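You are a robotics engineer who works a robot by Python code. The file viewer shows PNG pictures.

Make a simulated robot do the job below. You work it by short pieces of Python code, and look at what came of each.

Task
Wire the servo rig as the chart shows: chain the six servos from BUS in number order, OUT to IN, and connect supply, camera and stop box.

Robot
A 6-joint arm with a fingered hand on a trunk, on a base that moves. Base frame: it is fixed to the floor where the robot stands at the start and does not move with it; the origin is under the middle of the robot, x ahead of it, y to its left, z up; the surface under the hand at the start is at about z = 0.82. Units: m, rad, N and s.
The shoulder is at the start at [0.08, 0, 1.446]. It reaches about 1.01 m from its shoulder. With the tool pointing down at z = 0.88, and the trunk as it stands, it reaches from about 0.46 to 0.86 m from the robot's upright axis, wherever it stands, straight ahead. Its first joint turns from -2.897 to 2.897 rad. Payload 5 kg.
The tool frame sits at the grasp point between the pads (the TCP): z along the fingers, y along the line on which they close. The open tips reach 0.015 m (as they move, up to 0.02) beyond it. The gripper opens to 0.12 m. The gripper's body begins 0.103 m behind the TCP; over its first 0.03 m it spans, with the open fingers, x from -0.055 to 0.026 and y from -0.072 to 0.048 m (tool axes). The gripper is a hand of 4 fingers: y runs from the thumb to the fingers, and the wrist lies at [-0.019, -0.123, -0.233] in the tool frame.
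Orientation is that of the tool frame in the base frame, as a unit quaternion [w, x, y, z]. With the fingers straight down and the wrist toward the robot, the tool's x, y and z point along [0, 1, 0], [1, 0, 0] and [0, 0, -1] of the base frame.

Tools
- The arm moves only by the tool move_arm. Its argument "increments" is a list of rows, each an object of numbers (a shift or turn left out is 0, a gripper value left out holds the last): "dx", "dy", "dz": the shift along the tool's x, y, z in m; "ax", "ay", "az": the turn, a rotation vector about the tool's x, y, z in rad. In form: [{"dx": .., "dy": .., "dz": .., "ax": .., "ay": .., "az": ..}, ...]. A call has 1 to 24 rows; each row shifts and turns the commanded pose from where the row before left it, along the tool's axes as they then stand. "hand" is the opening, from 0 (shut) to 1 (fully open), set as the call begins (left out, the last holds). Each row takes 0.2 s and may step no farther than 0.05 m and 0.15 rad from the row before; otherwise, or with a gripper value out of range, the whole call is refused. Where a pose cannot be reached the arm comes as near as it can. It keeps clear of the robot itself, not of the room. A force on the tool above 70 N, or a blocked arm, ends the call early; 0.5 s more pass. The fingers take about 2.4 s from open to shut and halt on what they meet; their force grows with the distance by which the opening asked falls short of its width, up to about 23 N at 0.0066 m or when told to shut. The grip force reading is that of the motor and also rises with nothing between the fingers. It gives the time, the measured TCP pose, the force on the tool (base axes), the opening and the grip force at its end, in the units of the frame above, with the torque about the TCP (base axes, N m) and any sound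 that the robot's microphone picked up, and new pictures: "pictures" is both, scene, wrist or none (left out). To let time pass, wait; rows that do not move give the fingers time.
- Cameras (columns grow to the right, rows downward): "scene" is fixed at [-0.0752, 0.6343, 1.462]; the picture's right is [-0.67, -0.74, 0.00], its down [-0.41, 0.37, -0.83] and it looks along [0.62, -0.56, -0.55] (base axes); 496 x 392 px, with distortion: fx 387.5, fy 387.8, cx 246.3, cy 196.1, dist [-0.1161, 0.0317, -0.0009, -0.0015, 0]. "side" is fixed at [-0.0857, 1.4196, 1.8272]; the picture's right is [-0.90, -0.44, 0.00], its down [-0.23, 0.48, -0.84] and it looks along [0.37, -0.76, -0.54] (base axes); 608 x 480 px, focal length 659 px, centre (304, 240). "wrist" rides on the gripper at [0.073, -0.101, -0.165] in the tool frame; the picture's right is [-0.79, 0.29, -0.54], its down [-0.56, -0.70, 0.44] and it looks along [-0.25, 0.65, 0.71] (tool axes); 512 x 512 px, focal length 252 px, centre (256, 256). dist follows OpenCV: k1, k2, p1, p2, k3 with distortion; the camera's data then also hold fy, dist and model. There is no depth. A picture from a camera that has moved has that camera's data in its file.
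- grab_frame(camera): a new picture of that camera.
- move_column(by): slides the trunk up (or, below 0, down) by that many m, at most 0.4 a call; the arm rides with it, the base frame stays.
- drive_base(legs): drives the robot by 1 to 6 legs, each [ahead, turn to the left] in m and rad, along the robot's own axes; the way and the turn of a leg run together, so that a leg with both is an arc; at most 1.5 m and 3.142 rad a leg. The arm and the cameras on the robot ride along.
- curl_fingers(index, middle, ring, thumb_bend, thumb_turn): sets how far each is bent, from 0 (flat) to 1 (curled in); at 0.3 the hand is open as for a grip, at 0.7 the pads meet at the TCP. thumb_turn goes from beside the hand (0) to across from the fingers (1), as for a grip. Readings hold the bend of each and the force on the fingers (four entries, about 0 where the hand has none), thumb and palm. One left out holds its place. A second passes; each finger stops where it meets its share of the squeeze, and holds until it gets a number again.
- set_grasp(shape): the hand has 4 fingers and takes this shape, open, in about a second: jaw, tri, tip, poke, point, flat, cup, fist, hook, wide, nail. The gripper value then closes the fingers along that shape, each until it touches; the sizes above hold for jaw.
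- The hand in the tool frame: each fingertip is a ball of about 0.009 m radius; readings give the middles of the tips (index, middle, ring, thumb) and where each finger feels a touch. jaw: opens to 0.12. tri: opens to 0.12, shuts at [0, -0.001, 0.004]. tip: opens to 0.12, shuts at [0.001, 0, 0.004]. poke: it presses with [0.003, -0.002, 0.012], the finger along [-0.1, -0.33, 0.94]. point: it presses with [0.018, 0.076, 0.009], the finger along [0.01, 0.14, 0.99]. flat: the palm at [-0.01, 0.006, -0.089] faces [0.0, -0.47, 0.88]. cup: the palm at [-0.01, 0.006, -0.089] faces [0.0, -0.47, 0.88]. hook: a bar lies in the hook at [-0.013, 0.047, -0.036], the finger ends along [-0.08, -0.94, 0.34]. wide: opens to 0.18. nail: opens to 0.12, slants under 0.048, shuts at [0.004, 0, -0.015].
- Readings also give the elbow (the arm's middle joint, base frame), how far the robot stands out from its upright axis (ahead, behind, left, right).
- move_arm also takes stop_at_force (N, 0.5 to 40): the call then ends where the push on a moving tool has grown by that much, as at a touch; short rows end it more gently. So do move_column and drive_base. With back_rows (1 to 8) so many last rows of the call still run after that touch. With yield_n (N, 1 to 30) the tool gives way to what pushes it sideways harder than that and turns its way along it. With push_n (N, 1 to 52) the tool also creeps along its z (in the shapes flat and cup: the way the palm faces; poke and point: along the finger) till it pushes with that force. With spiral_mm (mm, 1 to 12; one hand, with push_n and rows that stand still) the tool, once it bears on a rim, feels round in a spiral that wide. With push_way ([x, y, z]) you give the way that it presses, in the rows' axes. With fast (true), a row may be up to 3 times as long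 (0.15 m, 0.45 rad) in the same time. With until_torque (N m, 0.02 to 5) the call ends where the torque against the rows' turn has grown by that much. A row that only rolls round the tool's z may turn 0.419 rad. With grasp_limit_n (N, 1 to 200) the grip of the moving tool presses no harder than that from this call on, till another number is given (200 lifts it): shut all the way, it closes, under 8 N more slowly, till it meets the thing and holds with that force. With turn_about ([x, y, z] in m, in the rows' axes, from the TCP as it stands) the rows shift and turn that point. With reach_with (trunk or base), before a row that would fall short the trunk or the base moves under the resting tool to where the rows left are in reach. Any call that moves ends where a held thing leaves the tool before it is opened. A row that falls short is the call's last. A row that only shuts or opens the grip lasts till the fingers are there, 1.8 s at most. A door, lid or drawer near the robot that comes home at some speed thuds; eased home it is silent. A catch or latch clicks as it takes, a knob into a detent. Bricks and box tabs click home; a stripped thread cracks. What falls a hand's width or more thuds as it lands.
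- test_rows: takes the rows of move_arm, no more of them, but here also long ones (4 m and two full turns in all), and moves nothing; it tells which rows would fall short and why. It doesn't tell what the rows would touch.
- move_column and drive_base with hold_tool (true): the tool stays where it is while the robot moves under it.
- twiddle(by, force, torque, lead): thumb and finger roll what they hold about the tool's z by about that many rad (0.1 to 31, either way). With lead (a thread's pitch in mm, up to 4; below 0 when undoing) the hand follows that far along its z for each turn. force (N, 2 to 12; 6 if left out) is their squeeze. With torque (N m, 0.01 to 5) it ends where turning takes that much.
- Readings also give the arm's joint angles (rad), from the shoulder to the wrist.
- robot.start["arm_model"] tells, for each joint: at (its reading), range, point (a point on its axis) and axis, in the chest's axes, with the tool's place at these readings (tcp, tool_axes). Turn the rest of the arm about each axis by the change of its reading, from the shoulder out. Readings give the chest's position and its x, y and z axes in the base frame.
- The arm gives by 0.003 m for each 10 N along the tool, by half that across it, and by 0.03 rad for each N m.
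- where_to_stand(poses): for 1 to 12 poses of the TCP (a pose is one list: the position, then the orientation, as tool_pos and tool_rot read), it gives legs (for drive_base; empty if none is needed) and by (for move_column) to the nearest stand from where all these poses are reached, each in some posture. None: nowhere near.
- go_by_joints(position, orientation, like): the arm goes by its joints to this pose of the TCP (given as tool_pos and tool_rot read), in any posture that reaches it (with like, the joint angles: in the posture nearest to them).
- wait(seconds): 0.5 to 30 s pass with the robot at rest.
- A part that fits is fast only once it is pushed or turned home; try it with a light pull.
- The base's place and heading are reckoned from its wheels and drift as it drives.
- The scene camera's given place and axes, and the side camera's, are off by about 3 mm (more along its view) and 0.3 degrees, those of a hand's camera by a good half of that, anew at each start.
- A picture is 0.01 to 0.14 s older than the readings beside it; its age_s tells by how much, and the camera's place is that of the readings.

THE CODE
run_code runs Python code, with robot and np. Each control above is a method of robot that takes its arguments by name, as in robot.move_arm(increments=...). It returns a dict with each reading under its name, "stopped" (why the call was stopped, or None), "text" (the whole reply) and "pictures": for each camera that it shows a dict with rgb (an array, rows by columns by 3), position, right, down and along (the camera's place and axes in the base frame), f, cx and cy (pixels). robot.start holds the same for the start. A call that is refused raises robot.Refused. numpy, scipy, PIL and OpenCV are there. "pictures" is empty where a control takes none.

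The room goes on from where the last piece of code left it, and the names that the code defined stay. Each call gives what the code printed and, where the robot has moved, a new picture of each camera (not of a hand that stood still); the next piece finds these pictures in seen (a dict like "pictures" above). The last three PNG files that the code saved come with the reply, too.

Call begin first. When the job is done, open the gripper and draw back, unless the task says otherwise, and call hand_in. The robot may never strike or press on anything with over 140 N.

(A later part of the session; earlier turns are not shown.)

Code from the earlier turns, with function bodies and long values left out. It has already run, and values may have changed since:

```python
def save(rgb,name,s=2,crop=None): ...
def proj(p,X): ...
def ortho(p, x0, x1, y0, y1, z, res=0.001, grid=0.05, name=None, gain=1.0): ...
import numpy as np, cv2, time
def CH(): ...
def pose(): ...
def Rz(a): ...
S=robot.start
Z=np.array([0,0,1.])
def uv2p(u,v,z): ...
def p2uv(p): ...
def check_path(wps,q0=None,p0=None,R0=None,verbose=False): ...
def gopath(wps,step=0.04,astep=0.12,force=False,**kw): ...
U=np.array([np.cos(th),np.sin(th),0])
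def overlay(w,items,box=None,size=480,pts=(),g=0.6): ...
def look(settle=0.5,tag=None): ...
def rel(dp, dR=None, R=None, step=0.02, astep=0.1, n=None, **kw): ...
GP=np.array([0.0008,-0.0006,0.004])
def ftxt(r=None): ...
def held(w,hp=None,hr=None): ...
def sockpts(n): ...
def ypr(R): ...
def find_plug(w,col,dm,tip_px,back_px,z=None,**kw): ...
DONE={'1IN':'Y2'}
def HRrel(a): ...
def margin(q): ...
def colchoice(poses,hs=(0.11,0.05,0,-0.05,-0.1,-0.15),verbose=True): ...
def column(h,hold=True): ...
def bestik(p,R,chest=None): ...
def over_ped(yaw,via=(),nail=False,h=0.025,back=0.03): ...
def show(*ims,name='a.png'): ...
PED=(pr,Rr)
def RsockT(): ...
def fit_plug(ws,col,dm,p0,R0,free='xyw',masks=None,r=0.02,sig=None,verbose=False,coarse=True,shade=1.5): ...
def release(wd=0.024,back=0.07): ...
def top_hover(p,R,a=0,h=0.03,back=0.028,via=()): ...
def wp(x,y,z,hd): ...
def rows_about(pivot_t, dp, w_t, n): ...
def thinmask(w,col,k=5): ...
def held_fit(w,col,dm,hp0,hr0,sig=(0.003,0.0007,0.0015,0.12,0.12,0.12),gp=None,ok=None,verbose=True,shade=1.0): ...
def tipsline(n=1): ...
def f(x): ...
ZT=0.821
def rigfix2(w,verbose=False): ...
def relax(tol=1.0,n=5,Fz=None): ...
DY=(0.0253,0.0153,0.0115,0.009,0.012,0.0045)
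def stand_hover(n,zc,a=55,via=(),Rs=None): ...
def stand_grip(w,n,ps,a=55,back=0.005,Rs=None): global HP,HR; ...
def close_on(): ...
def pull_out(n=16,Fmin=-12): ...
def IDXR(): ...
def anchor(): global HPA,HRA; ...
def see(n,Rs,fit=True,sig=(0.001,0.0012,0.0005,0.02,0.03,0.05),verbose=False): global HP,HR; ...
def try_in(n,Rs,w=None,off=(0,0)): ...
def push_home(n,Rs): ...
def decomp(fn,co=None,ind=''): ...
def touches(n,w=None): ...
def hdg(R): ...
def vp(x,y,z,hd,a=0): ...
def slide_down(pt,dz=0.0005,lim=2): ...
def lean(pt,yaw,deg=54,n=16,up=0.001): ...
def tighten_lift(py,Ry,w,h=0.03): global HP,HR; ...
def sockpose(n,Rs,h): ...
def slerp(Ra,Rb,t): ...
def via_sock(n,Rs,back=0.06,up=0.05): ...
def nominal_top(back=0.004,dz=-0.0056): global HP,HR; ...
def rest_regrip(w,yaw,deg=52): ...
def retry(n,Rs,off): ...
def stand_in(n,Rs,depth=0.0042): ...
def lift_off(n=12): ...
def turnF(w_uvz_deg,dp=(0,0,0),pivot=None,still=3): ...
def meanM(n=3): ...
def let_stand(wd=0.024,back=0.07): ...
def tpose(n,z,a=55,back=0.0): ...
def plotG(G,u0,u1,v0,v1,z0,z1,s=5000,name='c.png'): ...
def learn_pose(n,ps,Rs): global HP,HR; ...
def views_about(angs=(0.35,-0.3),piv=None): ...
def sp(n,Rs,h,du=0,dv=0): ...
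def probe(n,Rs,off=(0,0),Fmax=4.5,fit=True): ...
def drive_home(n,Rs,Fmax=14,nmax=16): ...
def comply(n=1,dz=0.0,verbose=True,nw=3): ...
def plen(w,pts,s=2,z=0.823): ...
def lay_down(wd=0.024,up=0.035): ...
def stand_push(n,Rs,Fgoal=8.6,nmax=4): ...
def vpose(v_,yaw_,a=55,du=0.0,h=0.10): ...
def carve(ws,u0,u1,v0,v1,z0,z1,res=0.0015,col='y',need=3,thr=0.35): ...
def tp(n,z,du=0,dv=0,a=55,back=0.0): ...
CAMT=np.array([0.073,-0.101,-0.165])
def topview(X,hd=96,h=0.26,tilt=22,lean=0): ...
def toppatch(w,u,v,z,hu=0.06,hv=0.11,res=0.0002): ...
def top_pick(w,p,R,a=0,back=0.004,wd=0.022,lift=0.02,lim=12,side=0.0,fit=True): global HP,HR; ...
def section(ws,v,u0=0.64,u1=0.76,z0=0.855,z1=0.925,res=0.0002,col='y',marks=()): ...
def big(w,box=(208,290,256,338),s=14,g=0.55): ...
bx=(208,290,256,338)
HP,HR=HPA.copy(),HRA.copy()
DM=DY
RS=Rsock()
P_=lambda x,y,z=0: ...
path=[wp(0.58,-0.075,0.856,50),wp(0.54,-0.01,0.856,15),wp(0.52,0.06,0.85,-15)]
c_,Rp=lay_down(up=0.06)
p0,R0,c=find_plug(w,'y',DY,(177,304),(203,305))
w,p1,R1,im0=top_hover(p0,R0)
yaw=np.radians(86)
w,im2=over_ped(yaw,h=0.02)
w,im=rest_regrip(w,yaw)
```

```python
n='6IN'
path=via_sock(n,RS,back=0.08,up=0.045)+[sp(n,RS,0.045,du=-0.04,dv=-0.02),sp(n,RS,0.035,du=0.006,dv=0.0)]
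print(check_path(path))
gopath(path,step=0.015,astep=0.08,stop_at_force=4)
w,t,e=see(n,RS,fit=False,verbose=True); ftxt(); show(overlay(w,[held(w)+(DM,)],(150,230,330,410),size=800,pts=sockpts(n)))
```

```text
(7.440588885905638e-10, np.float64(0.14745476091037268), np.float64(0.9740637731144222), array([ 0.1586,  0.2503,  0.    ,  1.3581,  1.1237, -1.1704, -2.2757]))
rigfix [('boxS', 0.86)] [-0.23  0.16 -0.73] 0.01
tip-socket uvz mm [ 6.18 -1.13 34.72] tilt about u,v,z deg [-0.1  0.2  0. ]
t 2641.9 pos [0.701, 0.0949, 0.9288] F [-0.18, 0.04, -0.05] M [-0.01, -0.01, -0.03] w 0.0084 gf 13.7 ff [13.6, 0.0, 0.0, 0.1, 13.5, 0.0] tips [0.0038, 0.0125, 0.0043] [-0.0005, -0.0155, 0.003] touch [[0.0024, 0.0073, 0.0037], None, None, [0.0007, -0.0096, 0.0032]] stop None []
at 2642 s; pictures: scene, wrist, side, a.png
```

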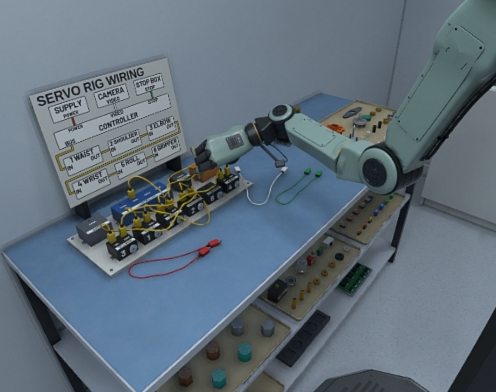

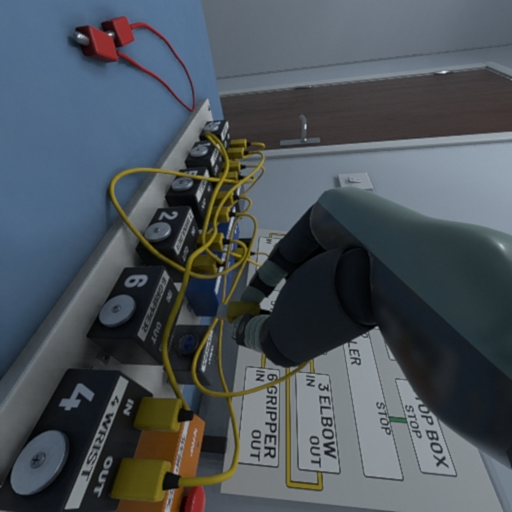

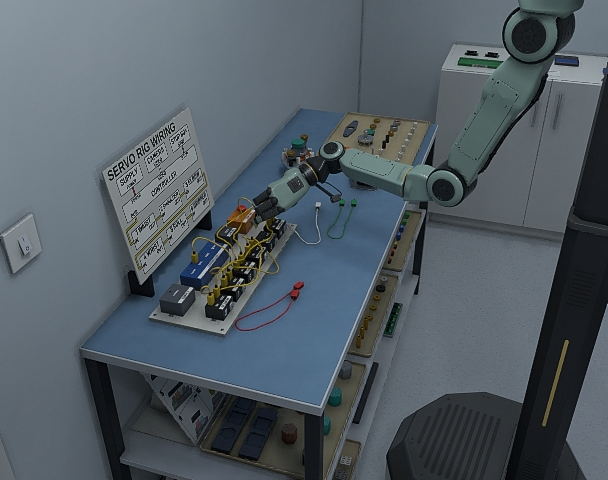

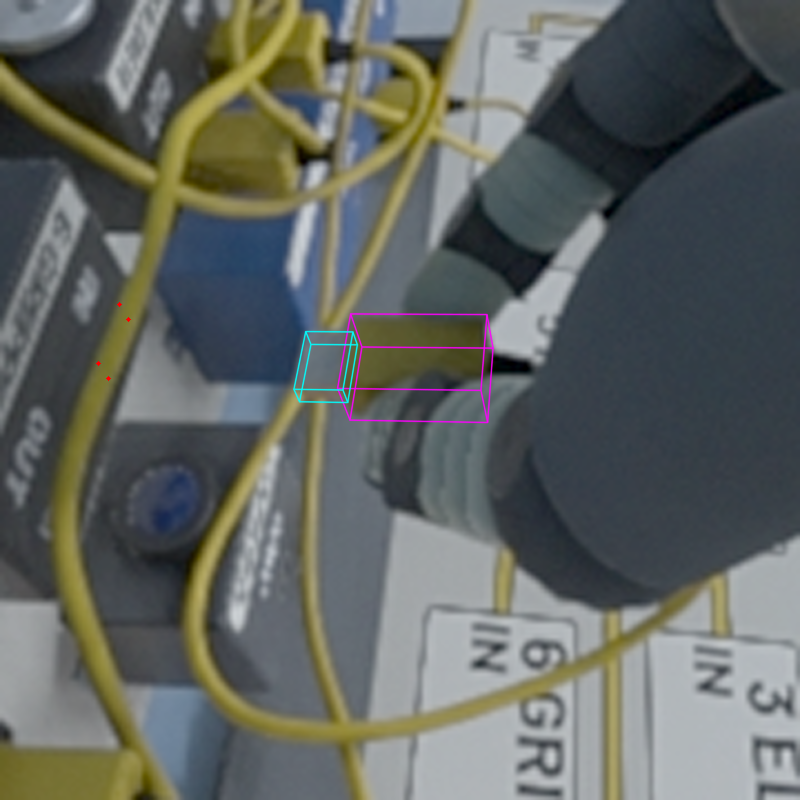

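```python
ims=[]
for h_,du_ in ((0.02,0.002),(0.006,0.003)):
    gopath([sp(n,RS,h_,du=du_)],step=0.004,stop_at_force=3)
    w,t,e=see(n,RS,fit=False); ims.append(overlay(w,[held(w)+(DM,)],(170,250,300,380),size=560,pts=sockpts(n)))
ftxt(); show(*ims)
```

```text
tip-socket uvz mm [ 1.6  -0.38 19.6 ] tilt about u,v,z deg [-0.1  0.2  0. ]
tip-socket uvz mm [ 3.15 -2.19  4.34] tilt about u,v,z deg [-0.2  0.1  0.1]
t 2645.4 pos [0.6978, 0.0942, 0.899] F [-0.03, -0.14, -0.37] M [0.0, 0.01, 0.0] w 0.0084 gf 13.7 ff [13.6, 0.1, 0.0, 0.0, 13.6, 0.0] tips [0.0038, 0.0125, 0.0043] [-0.0005, -0.0155, 0.003] touch [[0.0019, 0.0068, 0.0042], None, None, [0.0007, -0.0091, 0.0042]] stop None []
at 2645 s; pictures: scene, wrist, side, a.png
```

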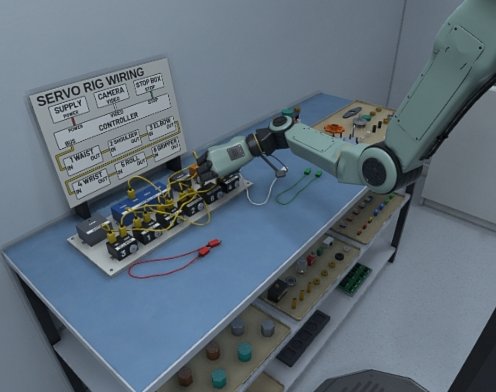

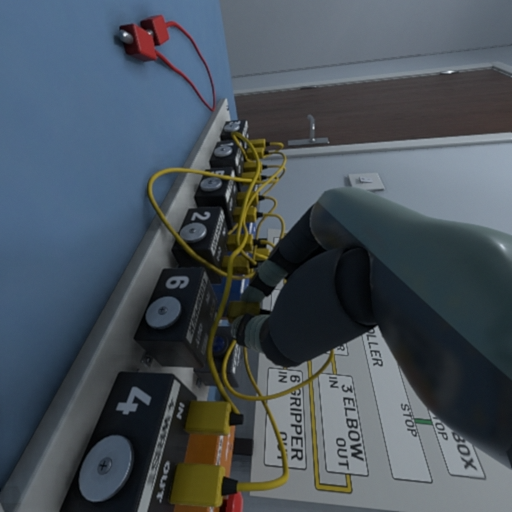

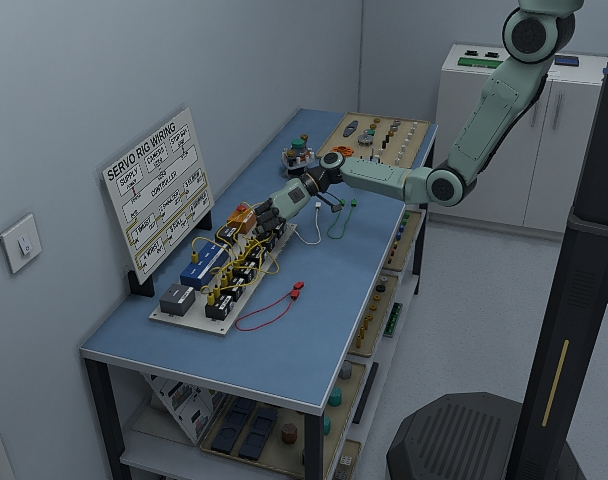

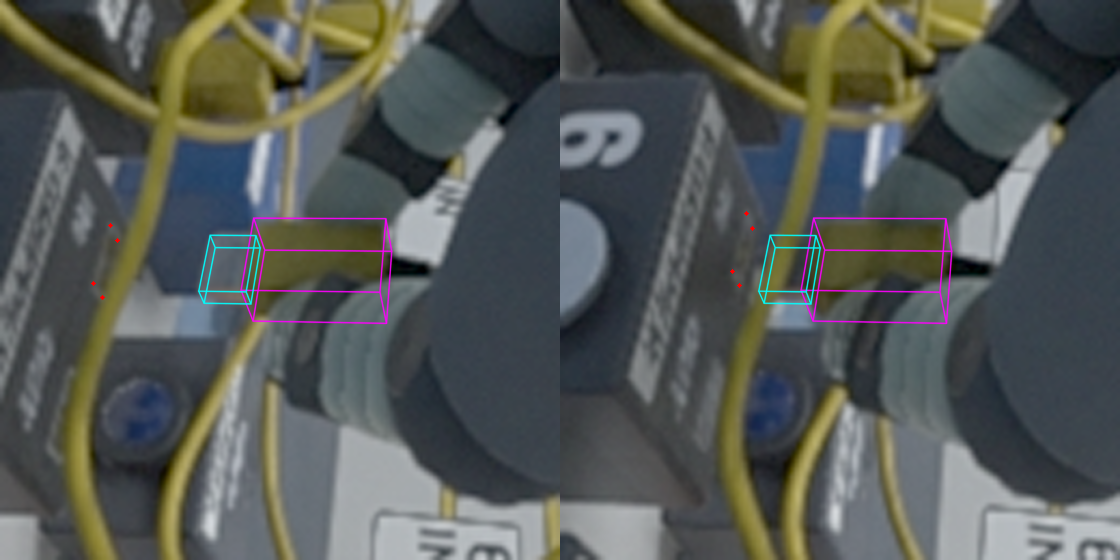

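```python
w,t,F,im=probe(n,RS,fit=False); ftxt(); show(big(w,s=10),overlay(w,[held(w)+(DM,)],bx,size=480,pts=sockpts(n),g=0.45))
```

```text
no rigfix
tip-socket uvz mm [ 3.16 -1.79  5.24] tilt about u,v,z deg [-0.2  0.1  0.1]
no rigfix
tip-socket uvz mm [1.24 0.51 1.86] tilt about u,v,z deg [ 0.3 -0.1  0. ]
no rigfix
tip-socket uvz mm [-0.47  1.01  1.89] tilt about u,v,z deg [ 0.2 -0.2  0. ]
no rigfix
tip-socket uvz mm [-0.04 -0.78  1.82] tilt about u,v,z deg [ 0.3 -0.2  0.1]
0.8:-0.3(-0.1,-0.0) -0.2:-0.2(-0.2,-0.1) -1.2:1.1(-0.1,0.1) -2.2:1.8(0.2,0.6) -3.2:3.1(-0.0,0.9) -4.2:3.4(0.1,0.6) -5.2:4.7(0.3,0.7)
no rigfix
tip-socket uvz mm [-0.82 -0.59 -2.07] tilt about u,v,z deg [ 0.3 -0.5  0.1]
t 2655.9 pos [0.6943, 0.0942, 0.8917] F [0.06, 0.55, 4.72] M [0.0, -0.06, -0.01] w 0.009 gf 14.1 ff [14.4, 0.0, 0.1, 0.0, 13.5, 0.0] tips [0.0038, 0.0125, 0.0043] [-0.0013, -0.0142, 0.0036] touch [[0.0017, 0.0069, 0.0037], None, None, [-0.0002, -0.0097, 0.0036]] stop None []
at 2656 s; pictures: scene, wrist, side, a.png
```

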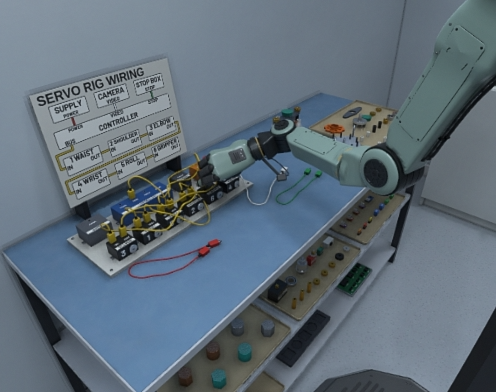

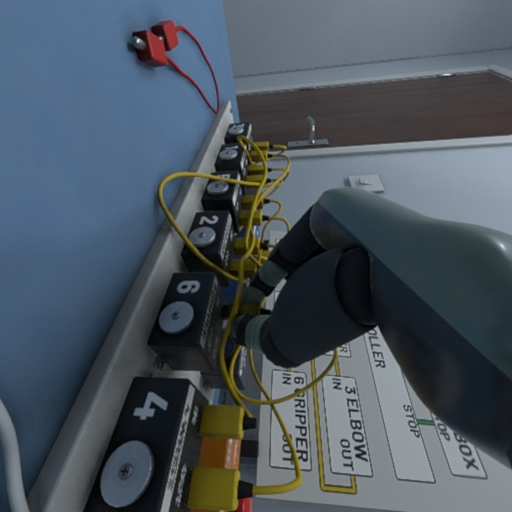

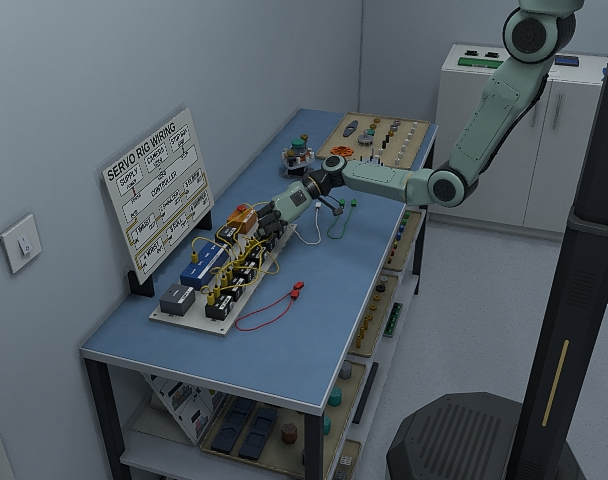

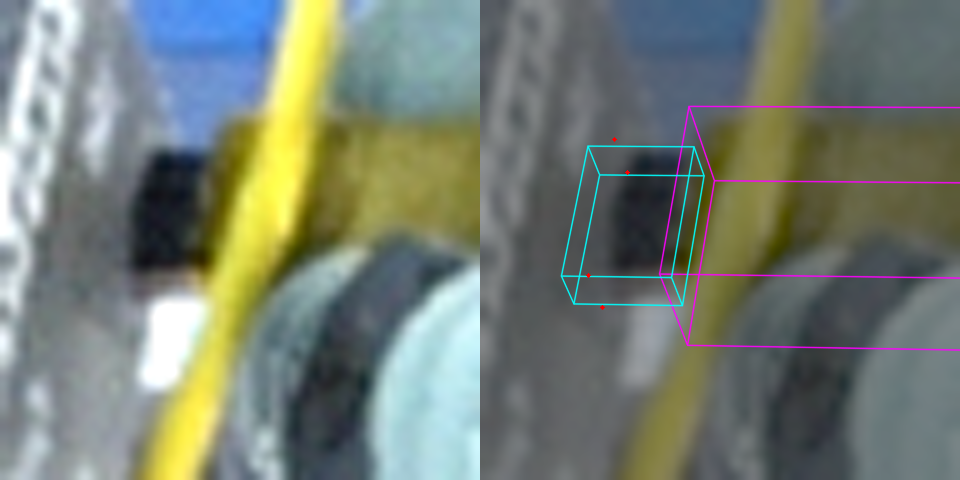

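```python
ok_,im=drive_home(n,RS,Fmax=13); print(ok_); ftxt(); show(im)
```

```text
F [0.  1.2 8.9] M [-0.004  0.021 -0.002] turn [-0.  0. -0.] -> [-0.3  1.5  9.5] []
F [-0.2  1.6  9.6] M [-0.02   0.008  0.006] turn [-0.  0.  0.] -> [0.7 1.9 8.1] []
F [0.6 1.4 7.9] M [-0.008  0.038  0.001] turn [-0.   0.8  0. ] -> [-0.   0.5  7.1] []
drive 5.1/91.1 6.4/91.2 7.2/88.1 6.8/88.1 8.5/87.7 9.5/88.8 8.1/87.5 7.1/86.8 6.8/85.3 SNAP
press 8.1/85.1 9.4/83.5 10.2/83.3 10.2/83.6 F [ 0.1  0.6 10.2]
no rigfix
tip-socket uvz mm [ -1.41  -1.2  -10.76] tilt about u,v,z deg [ 0.3  0.3 -0.1]
pull 8.8/83.6 6.9/83.8 5.6/84.0 5.0/84.1 3.6/84.0 2.0/84.4 -0.6/83.5 -2.1/83.7 F [-0.3  0.5 -2.1]
True
t 2680.6 pos [0.6946, 0.096, 0.8837] F [-0.35, 0.47, -2.06] M [-0.04, 0.02, -0.01] w 0.008 gf 14.1 ff [14.0, 0.0, 0.0, 0.0, 13.5, 0.1] tips [0.0026, 0.0121, 0.0043] [-0.0019, -0.014, 0.0035] touch [[0.0017, 0.0078, 0.0056], None, None, [-0.001, -0.0082, 0.0042]] stop None []
at 2681 s; pictures: scene, wrist, side, a.png
```

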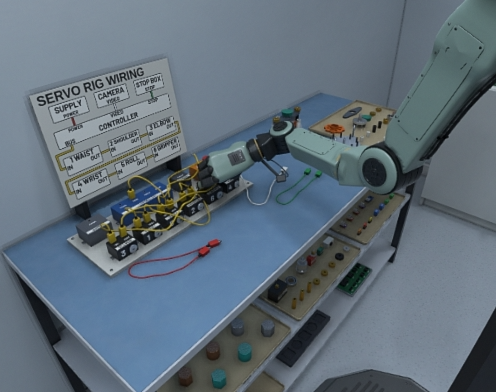

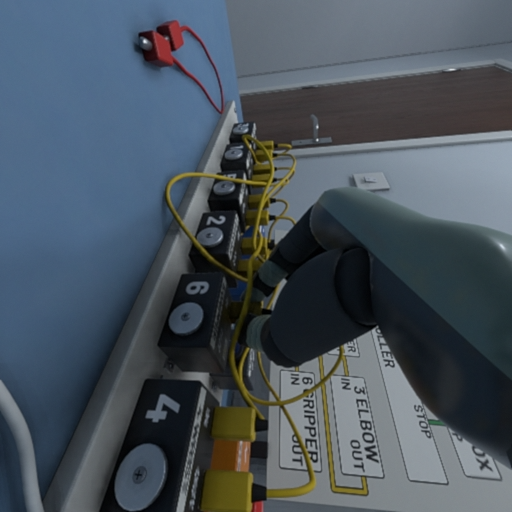

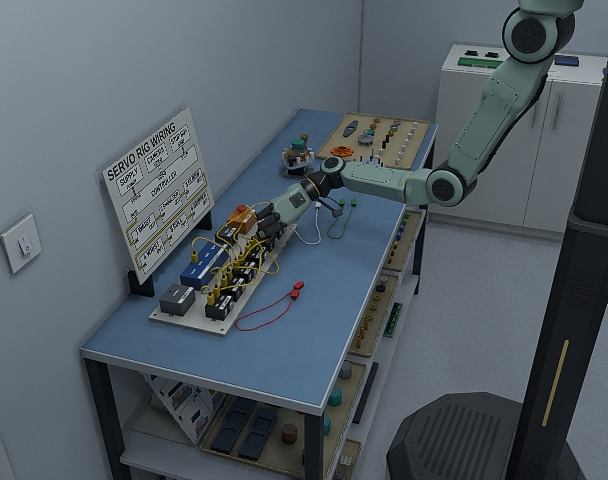

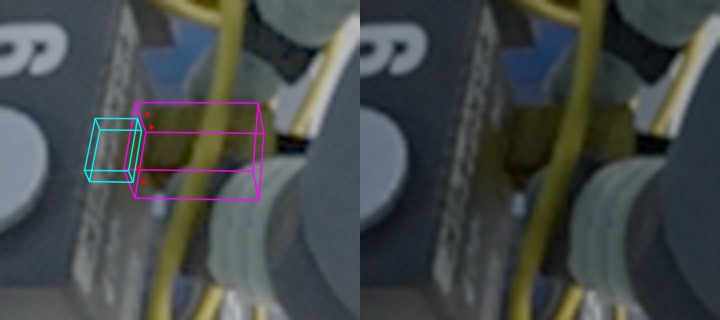

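```python
DONE[n]='Y6'
release(); ftxt(); w=look(); im1=w['rgb']
r=rel(Z*0.05-U*0.03,step=0.015,stop_at_force=3); w=look(); ftxt(); show(im1,w['rgb'])
```

```text
t 2686.8 pos [0.6426, 0.0807, 0.937] F [-0.1, -0.2, 0.3] M [0.0, 0.03, -0.02] w 0.0225 gf 0.0 ff [0.0, 0.0, 0.0, 0.1, 0.0, 0.1] tips [0.001, 0.0206, 0.0048] [0.0004, -0.0221, 0.0044] touch None stop None []
t 2690.6 pos [0.6132, 0.0764, 0.9872] F [0.0, -0.14, -0.17] M [-0.04, 0.01, -0.02] w 0.0225 gf 0.2 ff [0.0, 0.0, 0.1, 0.0, 0.0, 0.1] tips [0.001, 0.0206, 0.0048] [0.0004, -0.0221, 0.0044] touch None stop None []
at 2691 s; pictures: scene, wrist, side, a.png
```

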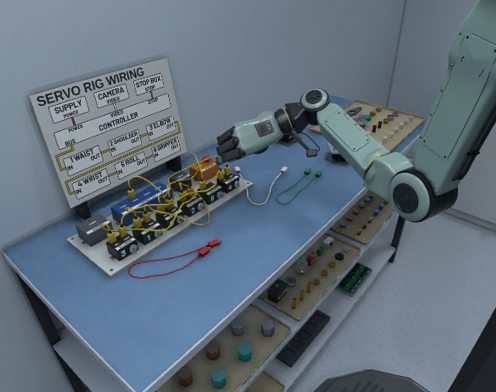

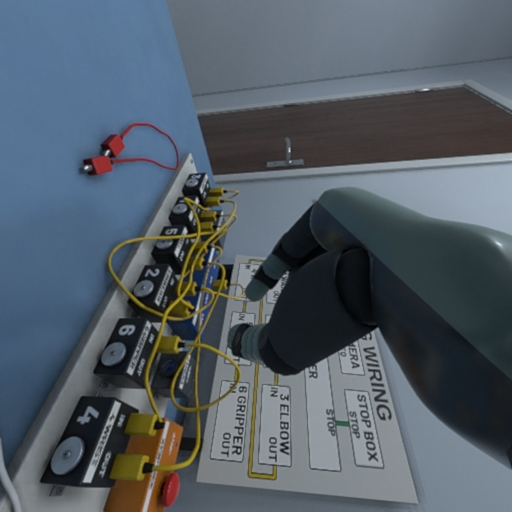

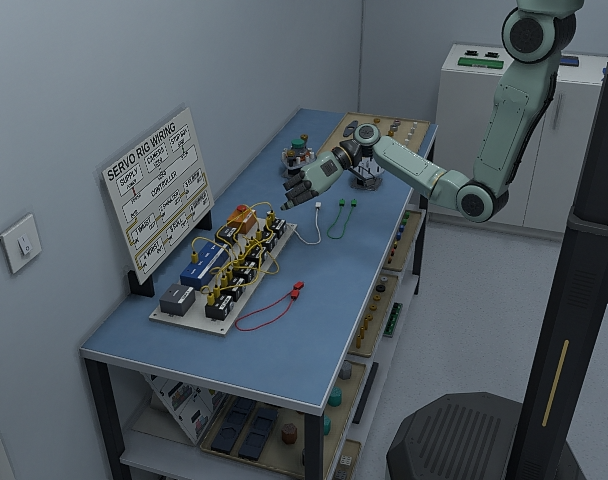

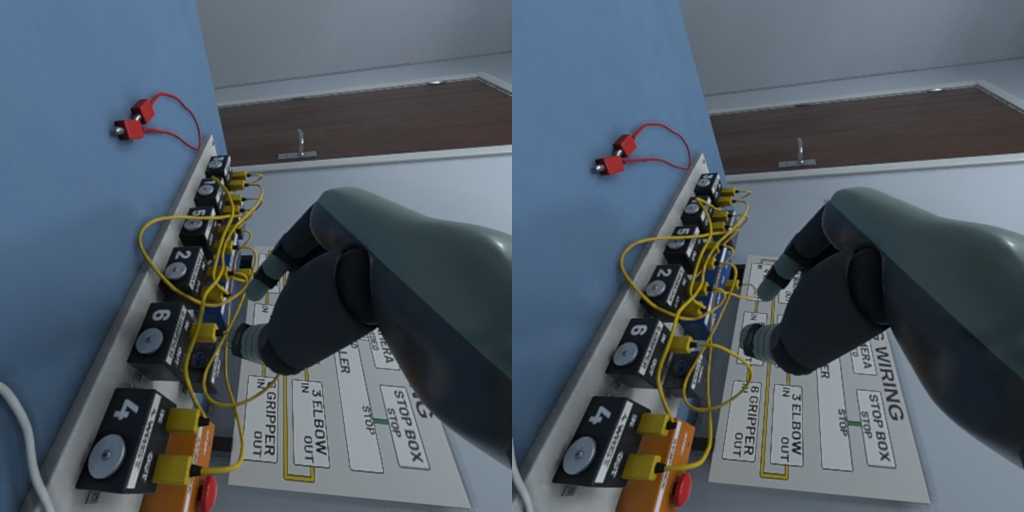

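```python
column(-0.12)
TV=[]
for v_ in (-0.03,0.12,0.25):
    pe,Re=topview(uv2p(np.array([0.745,v_,0.87])) if True else None,hd=96,h=0.28)
    ck=check_path([(pe,Re)]); print(v_,p2uv(pe),ck[:3])
```

```text
Traceback (most recent call last):
  File "code291", line 4, in <module>
    pe,Re=topview(uv2p(np.array([0.745,v_,0.87])) if True else None,hd=96,h=0.28)
                  ~~~~^^^^^^^^^^^^^^^^^^^^^^^^^^^
TypeError: uv2p() missing 2 required positional arguments: 'v' and 'z'
at 2694 s; pictures: scene, wrist, side
```

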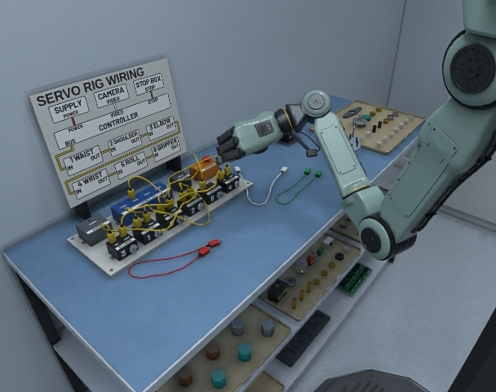

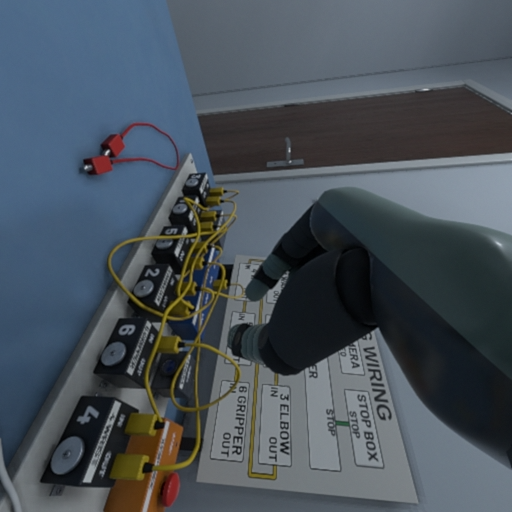

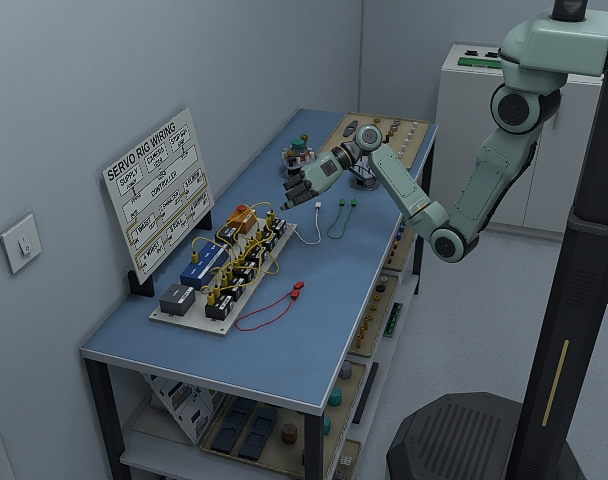

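```python
print(S['elbow'],CAMT)
for v_ in (-0.03,0.12,0.25):
  for u_,tl in ((0.745,22),(0.72,22),(0.70,15)):
    pe,Re=topview(uv2p(u_,v_,0.87),hd=96,h=0.28,tilt=tl)
    q,e=bestik(pe,Re); print(v_,u_,tl,p2uv(pe).round(3),e.round(4),margin(q).round(2))
```

```text
[0.1916, -0.0285, 0.9322] [ 0.073 -0.101 -0.165]
Traceback (most recent call last):
  File "code292", line 5, in <module>
    q,e=bestik(pe,Re); print(v_,u_,tl,p2uv(pe).round(3),e.round(4),margin(q).round(2))
                                                        ^^^^^^^
AttributeError: 'float' object has no attribute 'round'
at 2694 s; pictures: none, as the robot has not moved
```

```python
for v_ in (-0.03,0.12,0.25):
  for u_,tl in ((0.745,22),(0.72,22),(0.70,15)):
    pe,Re=topview(uv2p(u_,v_,0.87),hd=96,h=0.28,tilt=tl)
    q,e=bestik(pe,Re); print(v_,u_,tl,p2uv(pe).round(3),round(e,4),round(margin(q),2))
```

```text
-0.03 0.745 22 [ 0.775 -0.104  0.959] 0.0 0.27
-0.03 0.72 22 [ 0.75  -0.104  0.959] 0.0 0.2
-0.03 0.7 15 [ 0.753 -0.104  0.964] 0.0 0.24
0.12 0.745 22 [0.775 0.046 0.959] 0.0 0.25
0.12 0.72 22 [0.75  0.046 0.959] 0.0 0.17
0.12 0.7 15 [0.753 0.046 0.964] 0.0 0.22
0.25 0.745 22 [0.775 0.176 0.959] 0.0 0.31
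0.25 0.72 22 [0.75  0.176 0.959] 0.0 0.22
0.25 0.7 15 [0.753 0.176 0.964] 0.0 0.26
at 2694 s; pictures: none, as the robot has not moved
```

```python
TV=[]
p,R=pose(); pe,Re=topview(uv2p(0.76,-0.03,0.87),hd=96,h=0.31)
gopath([((p+pe)/2+Z*0.03,slerp(R,Re,0.5))],step=0.03)
for v_ in (-0.03,0.12,0.25):
    pe,Re=topview(uv2p(0.76,v_,0.87),hd=96,h=0.31); gopath([(pe,Re)],step=0.03,stop_at_force=4); w=look(); w,k=rigfix2(w,True); TV.append(w)
cv2.imwrite('a.png',np.hstack([toppatch(w_,0.775,v_,0.8703,0.11,0.085,0.0003) for w_,v_ in zip(TV[::-1],(0.26,0.12,-0.03))])[...,::-1])
```

```text
rigfix [('6OUT', 0.9), ('cV', 0.99), ('cS', 0.99), ('camV', 0.73), ('boxS', 0.97)] [ 1.65 -1.07  0.49] 0.26
rigfix [('cP', 0.98), ('cS', 0.99)] [ 1.96 -0.4   0.81] 0.11
rigfix [('supP', 0.99), ('cP', 0.97), ('boxS', 0.93)] [1.99 0.68 0.43] 0.12
at 2715 s; pictures: scene, wrist, side, a.png
```

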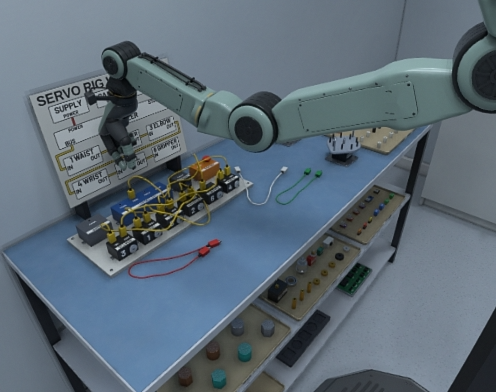

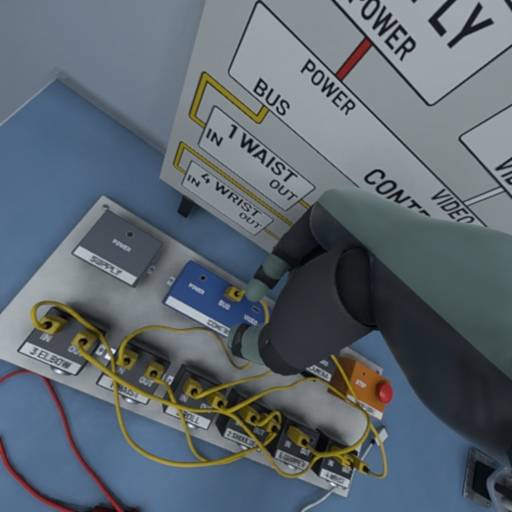

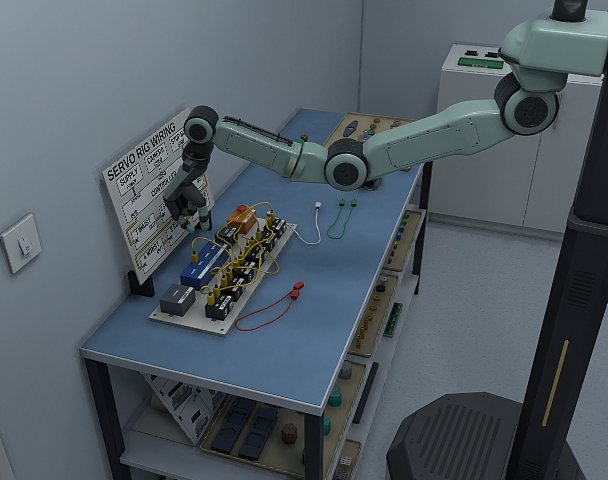

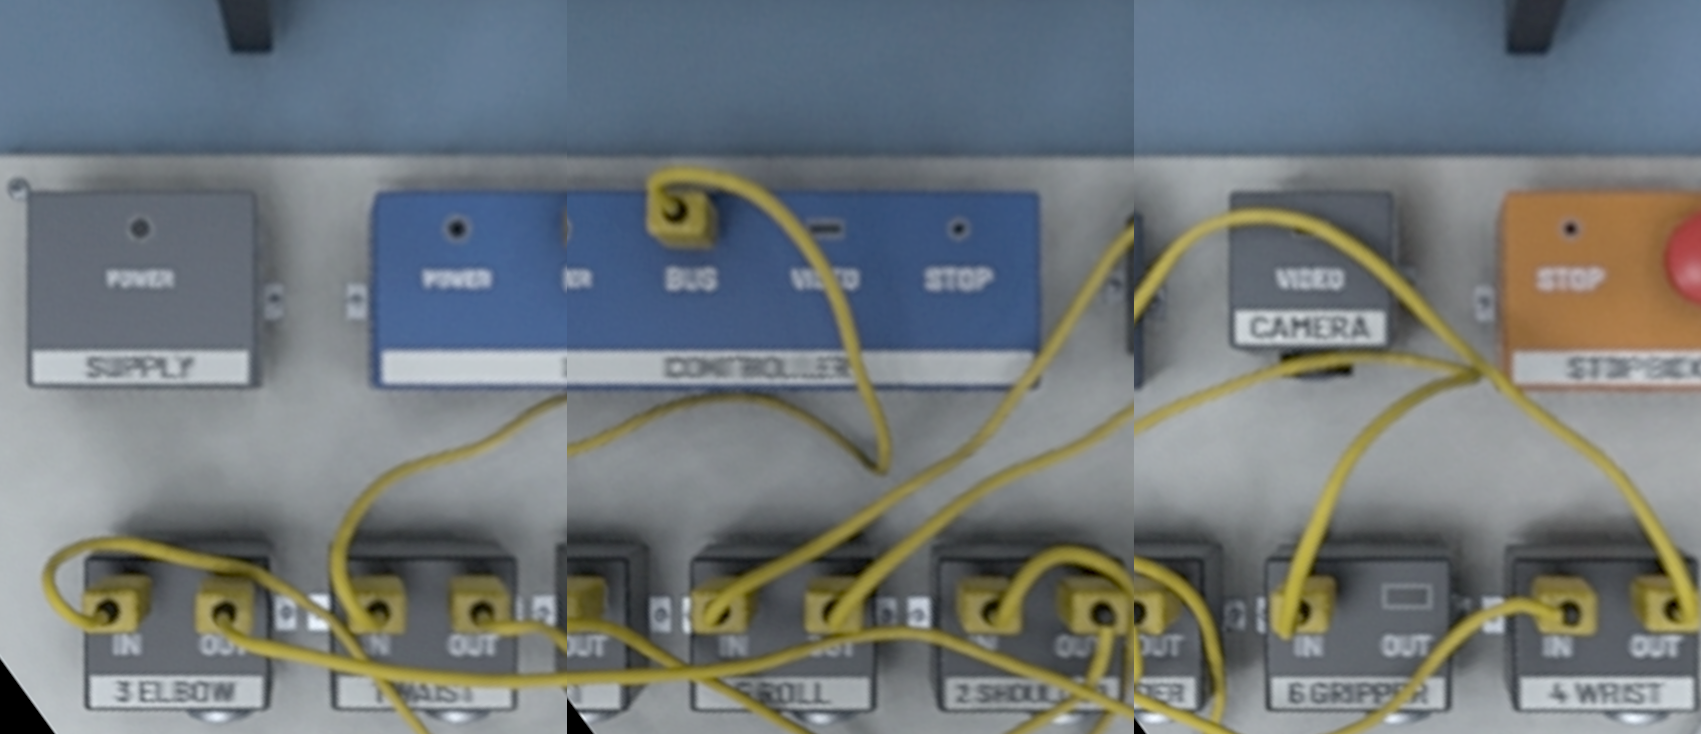

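```python
p,R=pose(); gopath([(p-U*0.12,R)],step=0.03); column(0.03)
gopath([vp(0.56,0.17,0.95,92),vp(0.525,0.17,0.868,90)],step=0.03); w=look()
im=ortho(w,0.44,0.64,0.16,0.42,0.827,res=0.00025,grid=0.02,name='b.png')
```

```text
PATH REFUSED 0.009680774583290454 0.271065136932058 1.0555830299981066 [-0.4182  0.7579  0.      1.515  -0.086  -2.0071  0.2689]
   [-0.42  0.76  0.    1.51 -0.09 -2.01  0.27] 0.0097
Traceback (most recent call last):
  File "code295", line 1, in <module>
    p,R=pose(); gopath([(p-U*0.12,R)],step=0.03); column(0.03)
                ~~~~~~^^^^^^^^^^^^^^^^^^^^^^^^^^
RuntimeError: path
at 2715 s; pictures: none, as the robot has not moved
```

```python
gopath([vp(0.68,0.24,1.0,94)],step=0.03); column(0.03)
gopath([vp(0.56,0.17,0.95,92),vp(0.525,0.17,0.868,90)],step=0.03); w=look()
im=ortho(w,0.44,0.64,0.16,0.42,0.827,res=0.00025,grid=0.02,name='b.png')
```

```text
at 2722 s; pictures: scene, wrist, side, b.png
```

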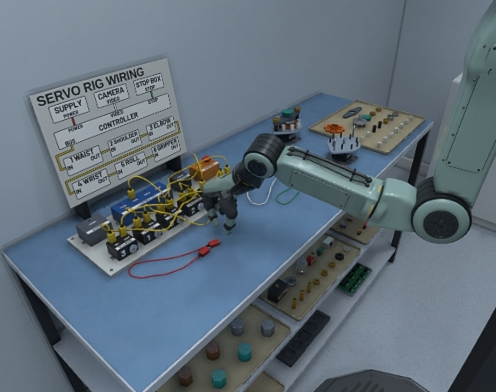

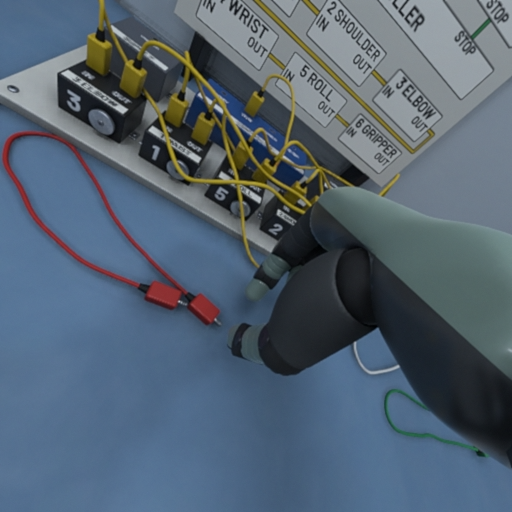

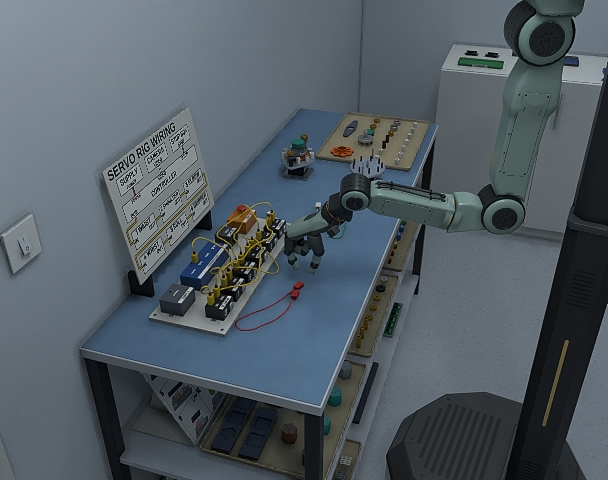

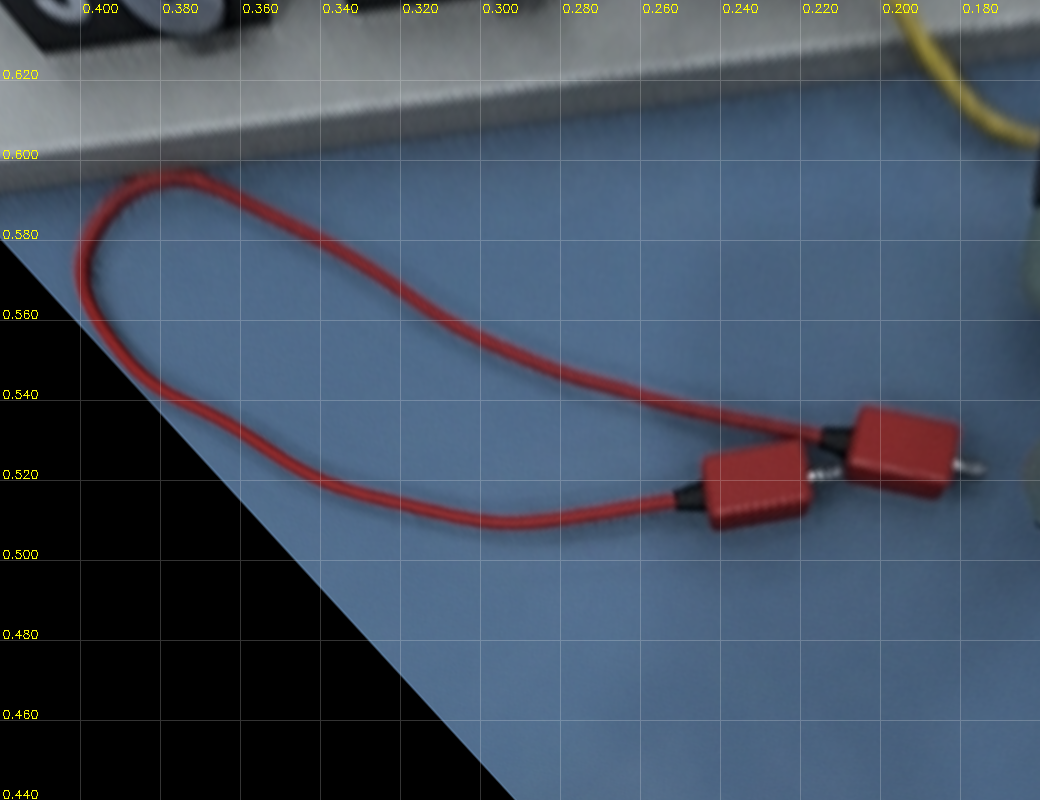

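```python
COL='r'; DR=(0.0253,0.0153,0.0115,0.009,0.005,0.005); DM=DR
pR1,RR1,c=fit_plug([w],'r',DR,PED[0],PED[1],coarse=False); print(pR1,ypr(RR1),c)
pR2,RR2,c=fit_plug([w],'r',DR,np.array([0.519,0.231,ZT+DY[2]/2]),Rz(np.radians(-80)),coarse=False); print(pR2,ypr(RR2),c)
hd=ypr(RR1)[0]%360
print(colchoice([vp(pR1[0],pR1[1],z,hd) for z in (0.83,0.86)]+[vp(0.50,0.14,0.85,200),vp(0.49,0.15,0.85,140)],hs=(0.11,0.08,0.05,0.02)))
HPs,HRs=HP.copy(),HR.copy(); HR=HRrel(np.radians(41)); HP=GP+HR@np.array([0.0045,0,-0.001])
for nm in ('cP','supP'):
    for yw in (0,-20,-45,-90):
        Rs=Rz(np.radians(-yw))@RsockT()
        print(nm,yw,p2uv((Rs@HR.T)[:,2]).round(2),end=' '); 
        cp,cR=CH(); print([round(float(margin(q_)-e_*30),2) for q_,e_ in [bestik(*sp(nm,Rs,-0.009),(np.array([cp[0],cp[1],1.4458+h_]),cR)) for h_ in (0,-0.08,-0.15,-0.22)]])
HP,HR=HPs,HRs
```

```text
[0.5267 0.1951 0.8268] [-100.9411   -0.        0.    ] 23.852583134554827
[0.5187 0.2312 0.8267] [-77.8414  -0.       0.    ] 66.54579364691872
0.11 [-0.7  -0.28  0.39  0.21]
0.08 [-0.28  0.18  0.31  0.2 ]
0.05 [0.18 0.04 0.23 0.2 ]
0.02 [ 0.04 -0.41  0.16  0.2 ]
0.05
cP 0 [ 0.   -0.75 -0.66] [-1.82, -0.99, -0.42, 0.12]
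cP -20 [ 0.26 -0.71 -0.66] [-0.41, 0.39, 0.62, 0.71]
cP -45 [ 0.53 -0.53 -0.66] [0.52, 0.73, 0.86, 0.86]
cP -90 [ 0.75 -0.   -0.66] [0.63, 0.8, 0.83, 0.77]
supP 0 [ 0.   -0.75 -0.66] [-2.93, -2.15, -1.61, -1.2]
supP -20 [ 0.26 -0.71 -0.66] [-1.53, -0.67, 0.04, 0.35]
supP -45 [ 0.53 -0.53 -0.66] [0.14, 0.56, 0.75, 0.88]
supP -90 [ 0.75 -0.   -0.66] [0.47, 0.72, 0.88, 0.87]
at 2722 s; pictures: none, as the robot has not moved
```

```python
column(0.055)
w,p1,R1,im0=top_hover(pR1,RR1,via=[vp(0.52,0.17,0.90,140),vp(0.52,0.18,0.89,200),vp(0.525,0.21,0.87,245)],h=0.028); show(im0); print(S['joint angles'])
```

```text
plug [0.529  0.1942 0.8268] [-100.1   -0.     0. ] moved 2.5 cost 60
[-0.363, 0.726, 0.0, 0.569, 0.337, -1.847, -2.585]
at 2731 s; pictures: scene, wrist, side, a.png
```

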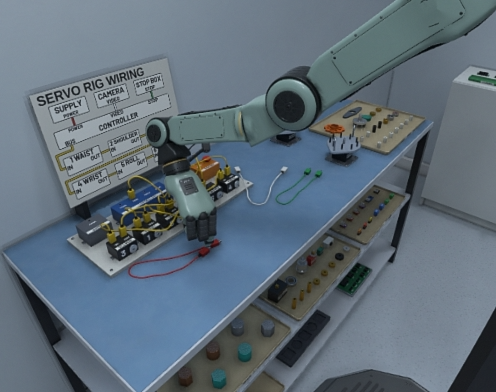

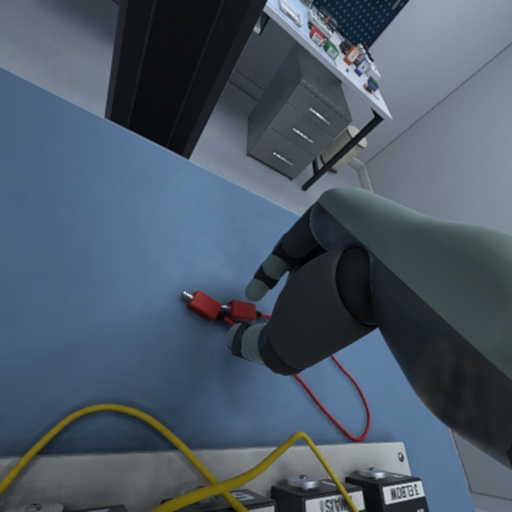

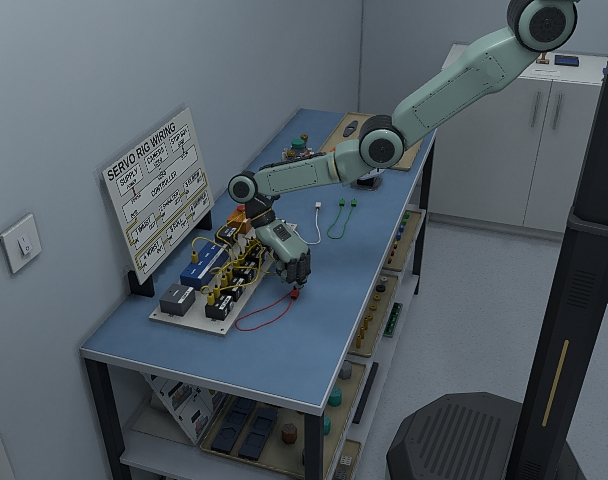

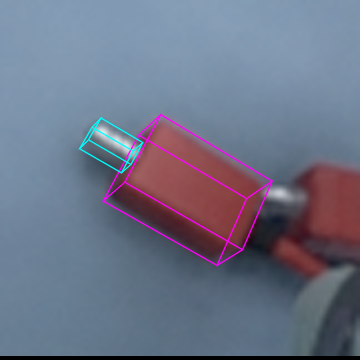

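```python
w,im=top_pick(w,p1,R1); show(im)
```

```text
refit moved 1.1 cost 80
plug centre from pinch [ 3.6  2.3 -5.5] pinch height 11.3 ff [1.6, 0.0, 0.1, 0.0, 0.5, 0.0]
t 2743.4 pos [0.5279, 0.1987, 0.8542] F [-0.01, 0.11, -0.35] M [0.02, 0.02, -0.02] w 0.0137 gf 12.3 ff [10.6, 0.0, 0.1, 0.1, 10.7, 0.0] tips [0.0016, 0.0163, 0.0043] [0.0004, -0.0138, 0.0033] touch [[0.0025, 0.0083, 0.0042], None, None, [-0.0001, -0.0078, 0.0022]] stop None []
held mm [ 0.27 -0.35  0.77] deg [-1.6  1.  -0.4] cost 95
at 2744 s; pictures: scene, wrist, side, a.png
```

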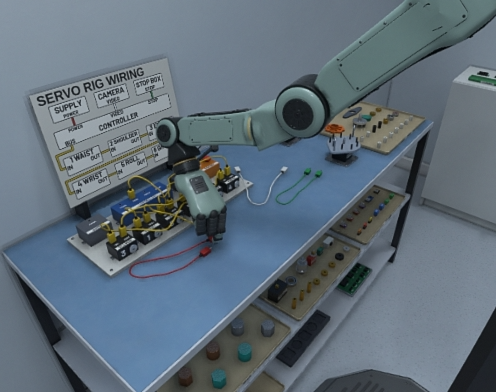

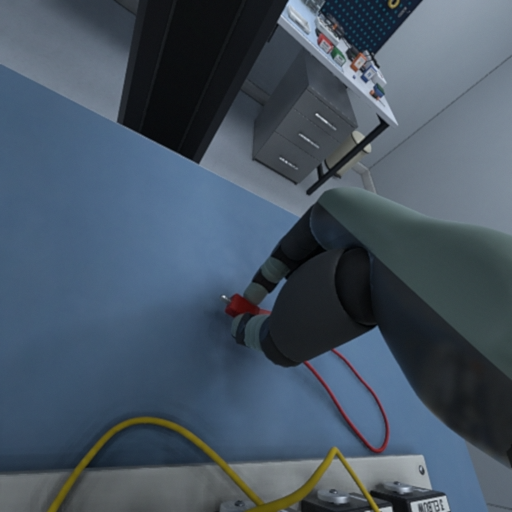

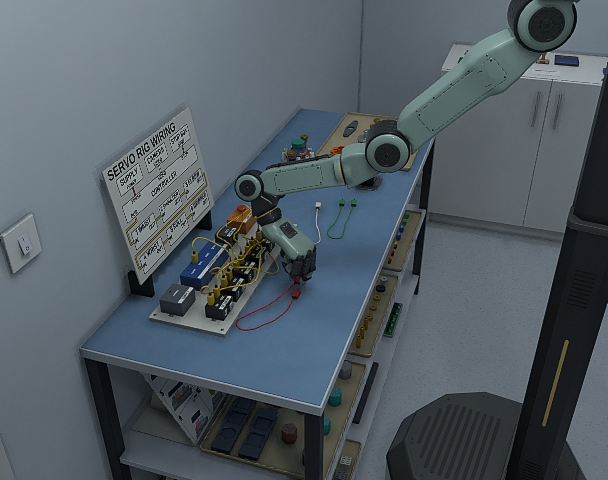

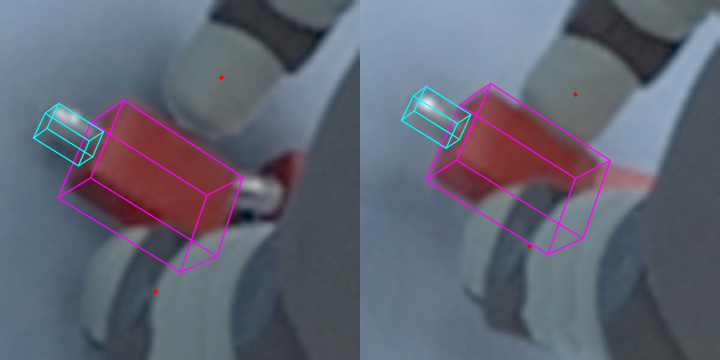

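```python
path=[wp(0.55,0.15,0.85,240),wp(0.545,0.115,0.85,195),wp(0.525,0.125,0.85,145),wp(0.52,0.165,0.852,100)]
print(check_path(path)); gopath(path,step=0.012,astep=0.08); w=look(); ftxt()
im=ortho(w,0.44,0.64,0.10,0.40,0.827,res=0.0003,grid=0.02,name='b.png')
```

```text
(3.3956008972515385e-08, np.float64(0.21788452697508642), np.float64(1.033395313338522), array([-0.3429, -0.073 ,  0.    ,  1.7636, -0.0935, -1.0783,  0.1843]))
t 2752.3 pos [0.5203, 0.1591, 0.8604] F [-0.13, 0.25, -0.17] M [-0.02, 0.0, 0.01] w 0.0139 gf 12.0 ff [10.5, 0.1, 0.1, 0.0, 10.5, 0.0] tips [0.0016, 0.0163, 0.0043] [0.0004, -0.0138, 0.0033] touch [[0.0031, 0.0082, 0.0039], None, None, [-0.0001, -0.0061, 0.0031]] stop None []
at 2752 s; pictures: scene, wrist, side, b.png
```

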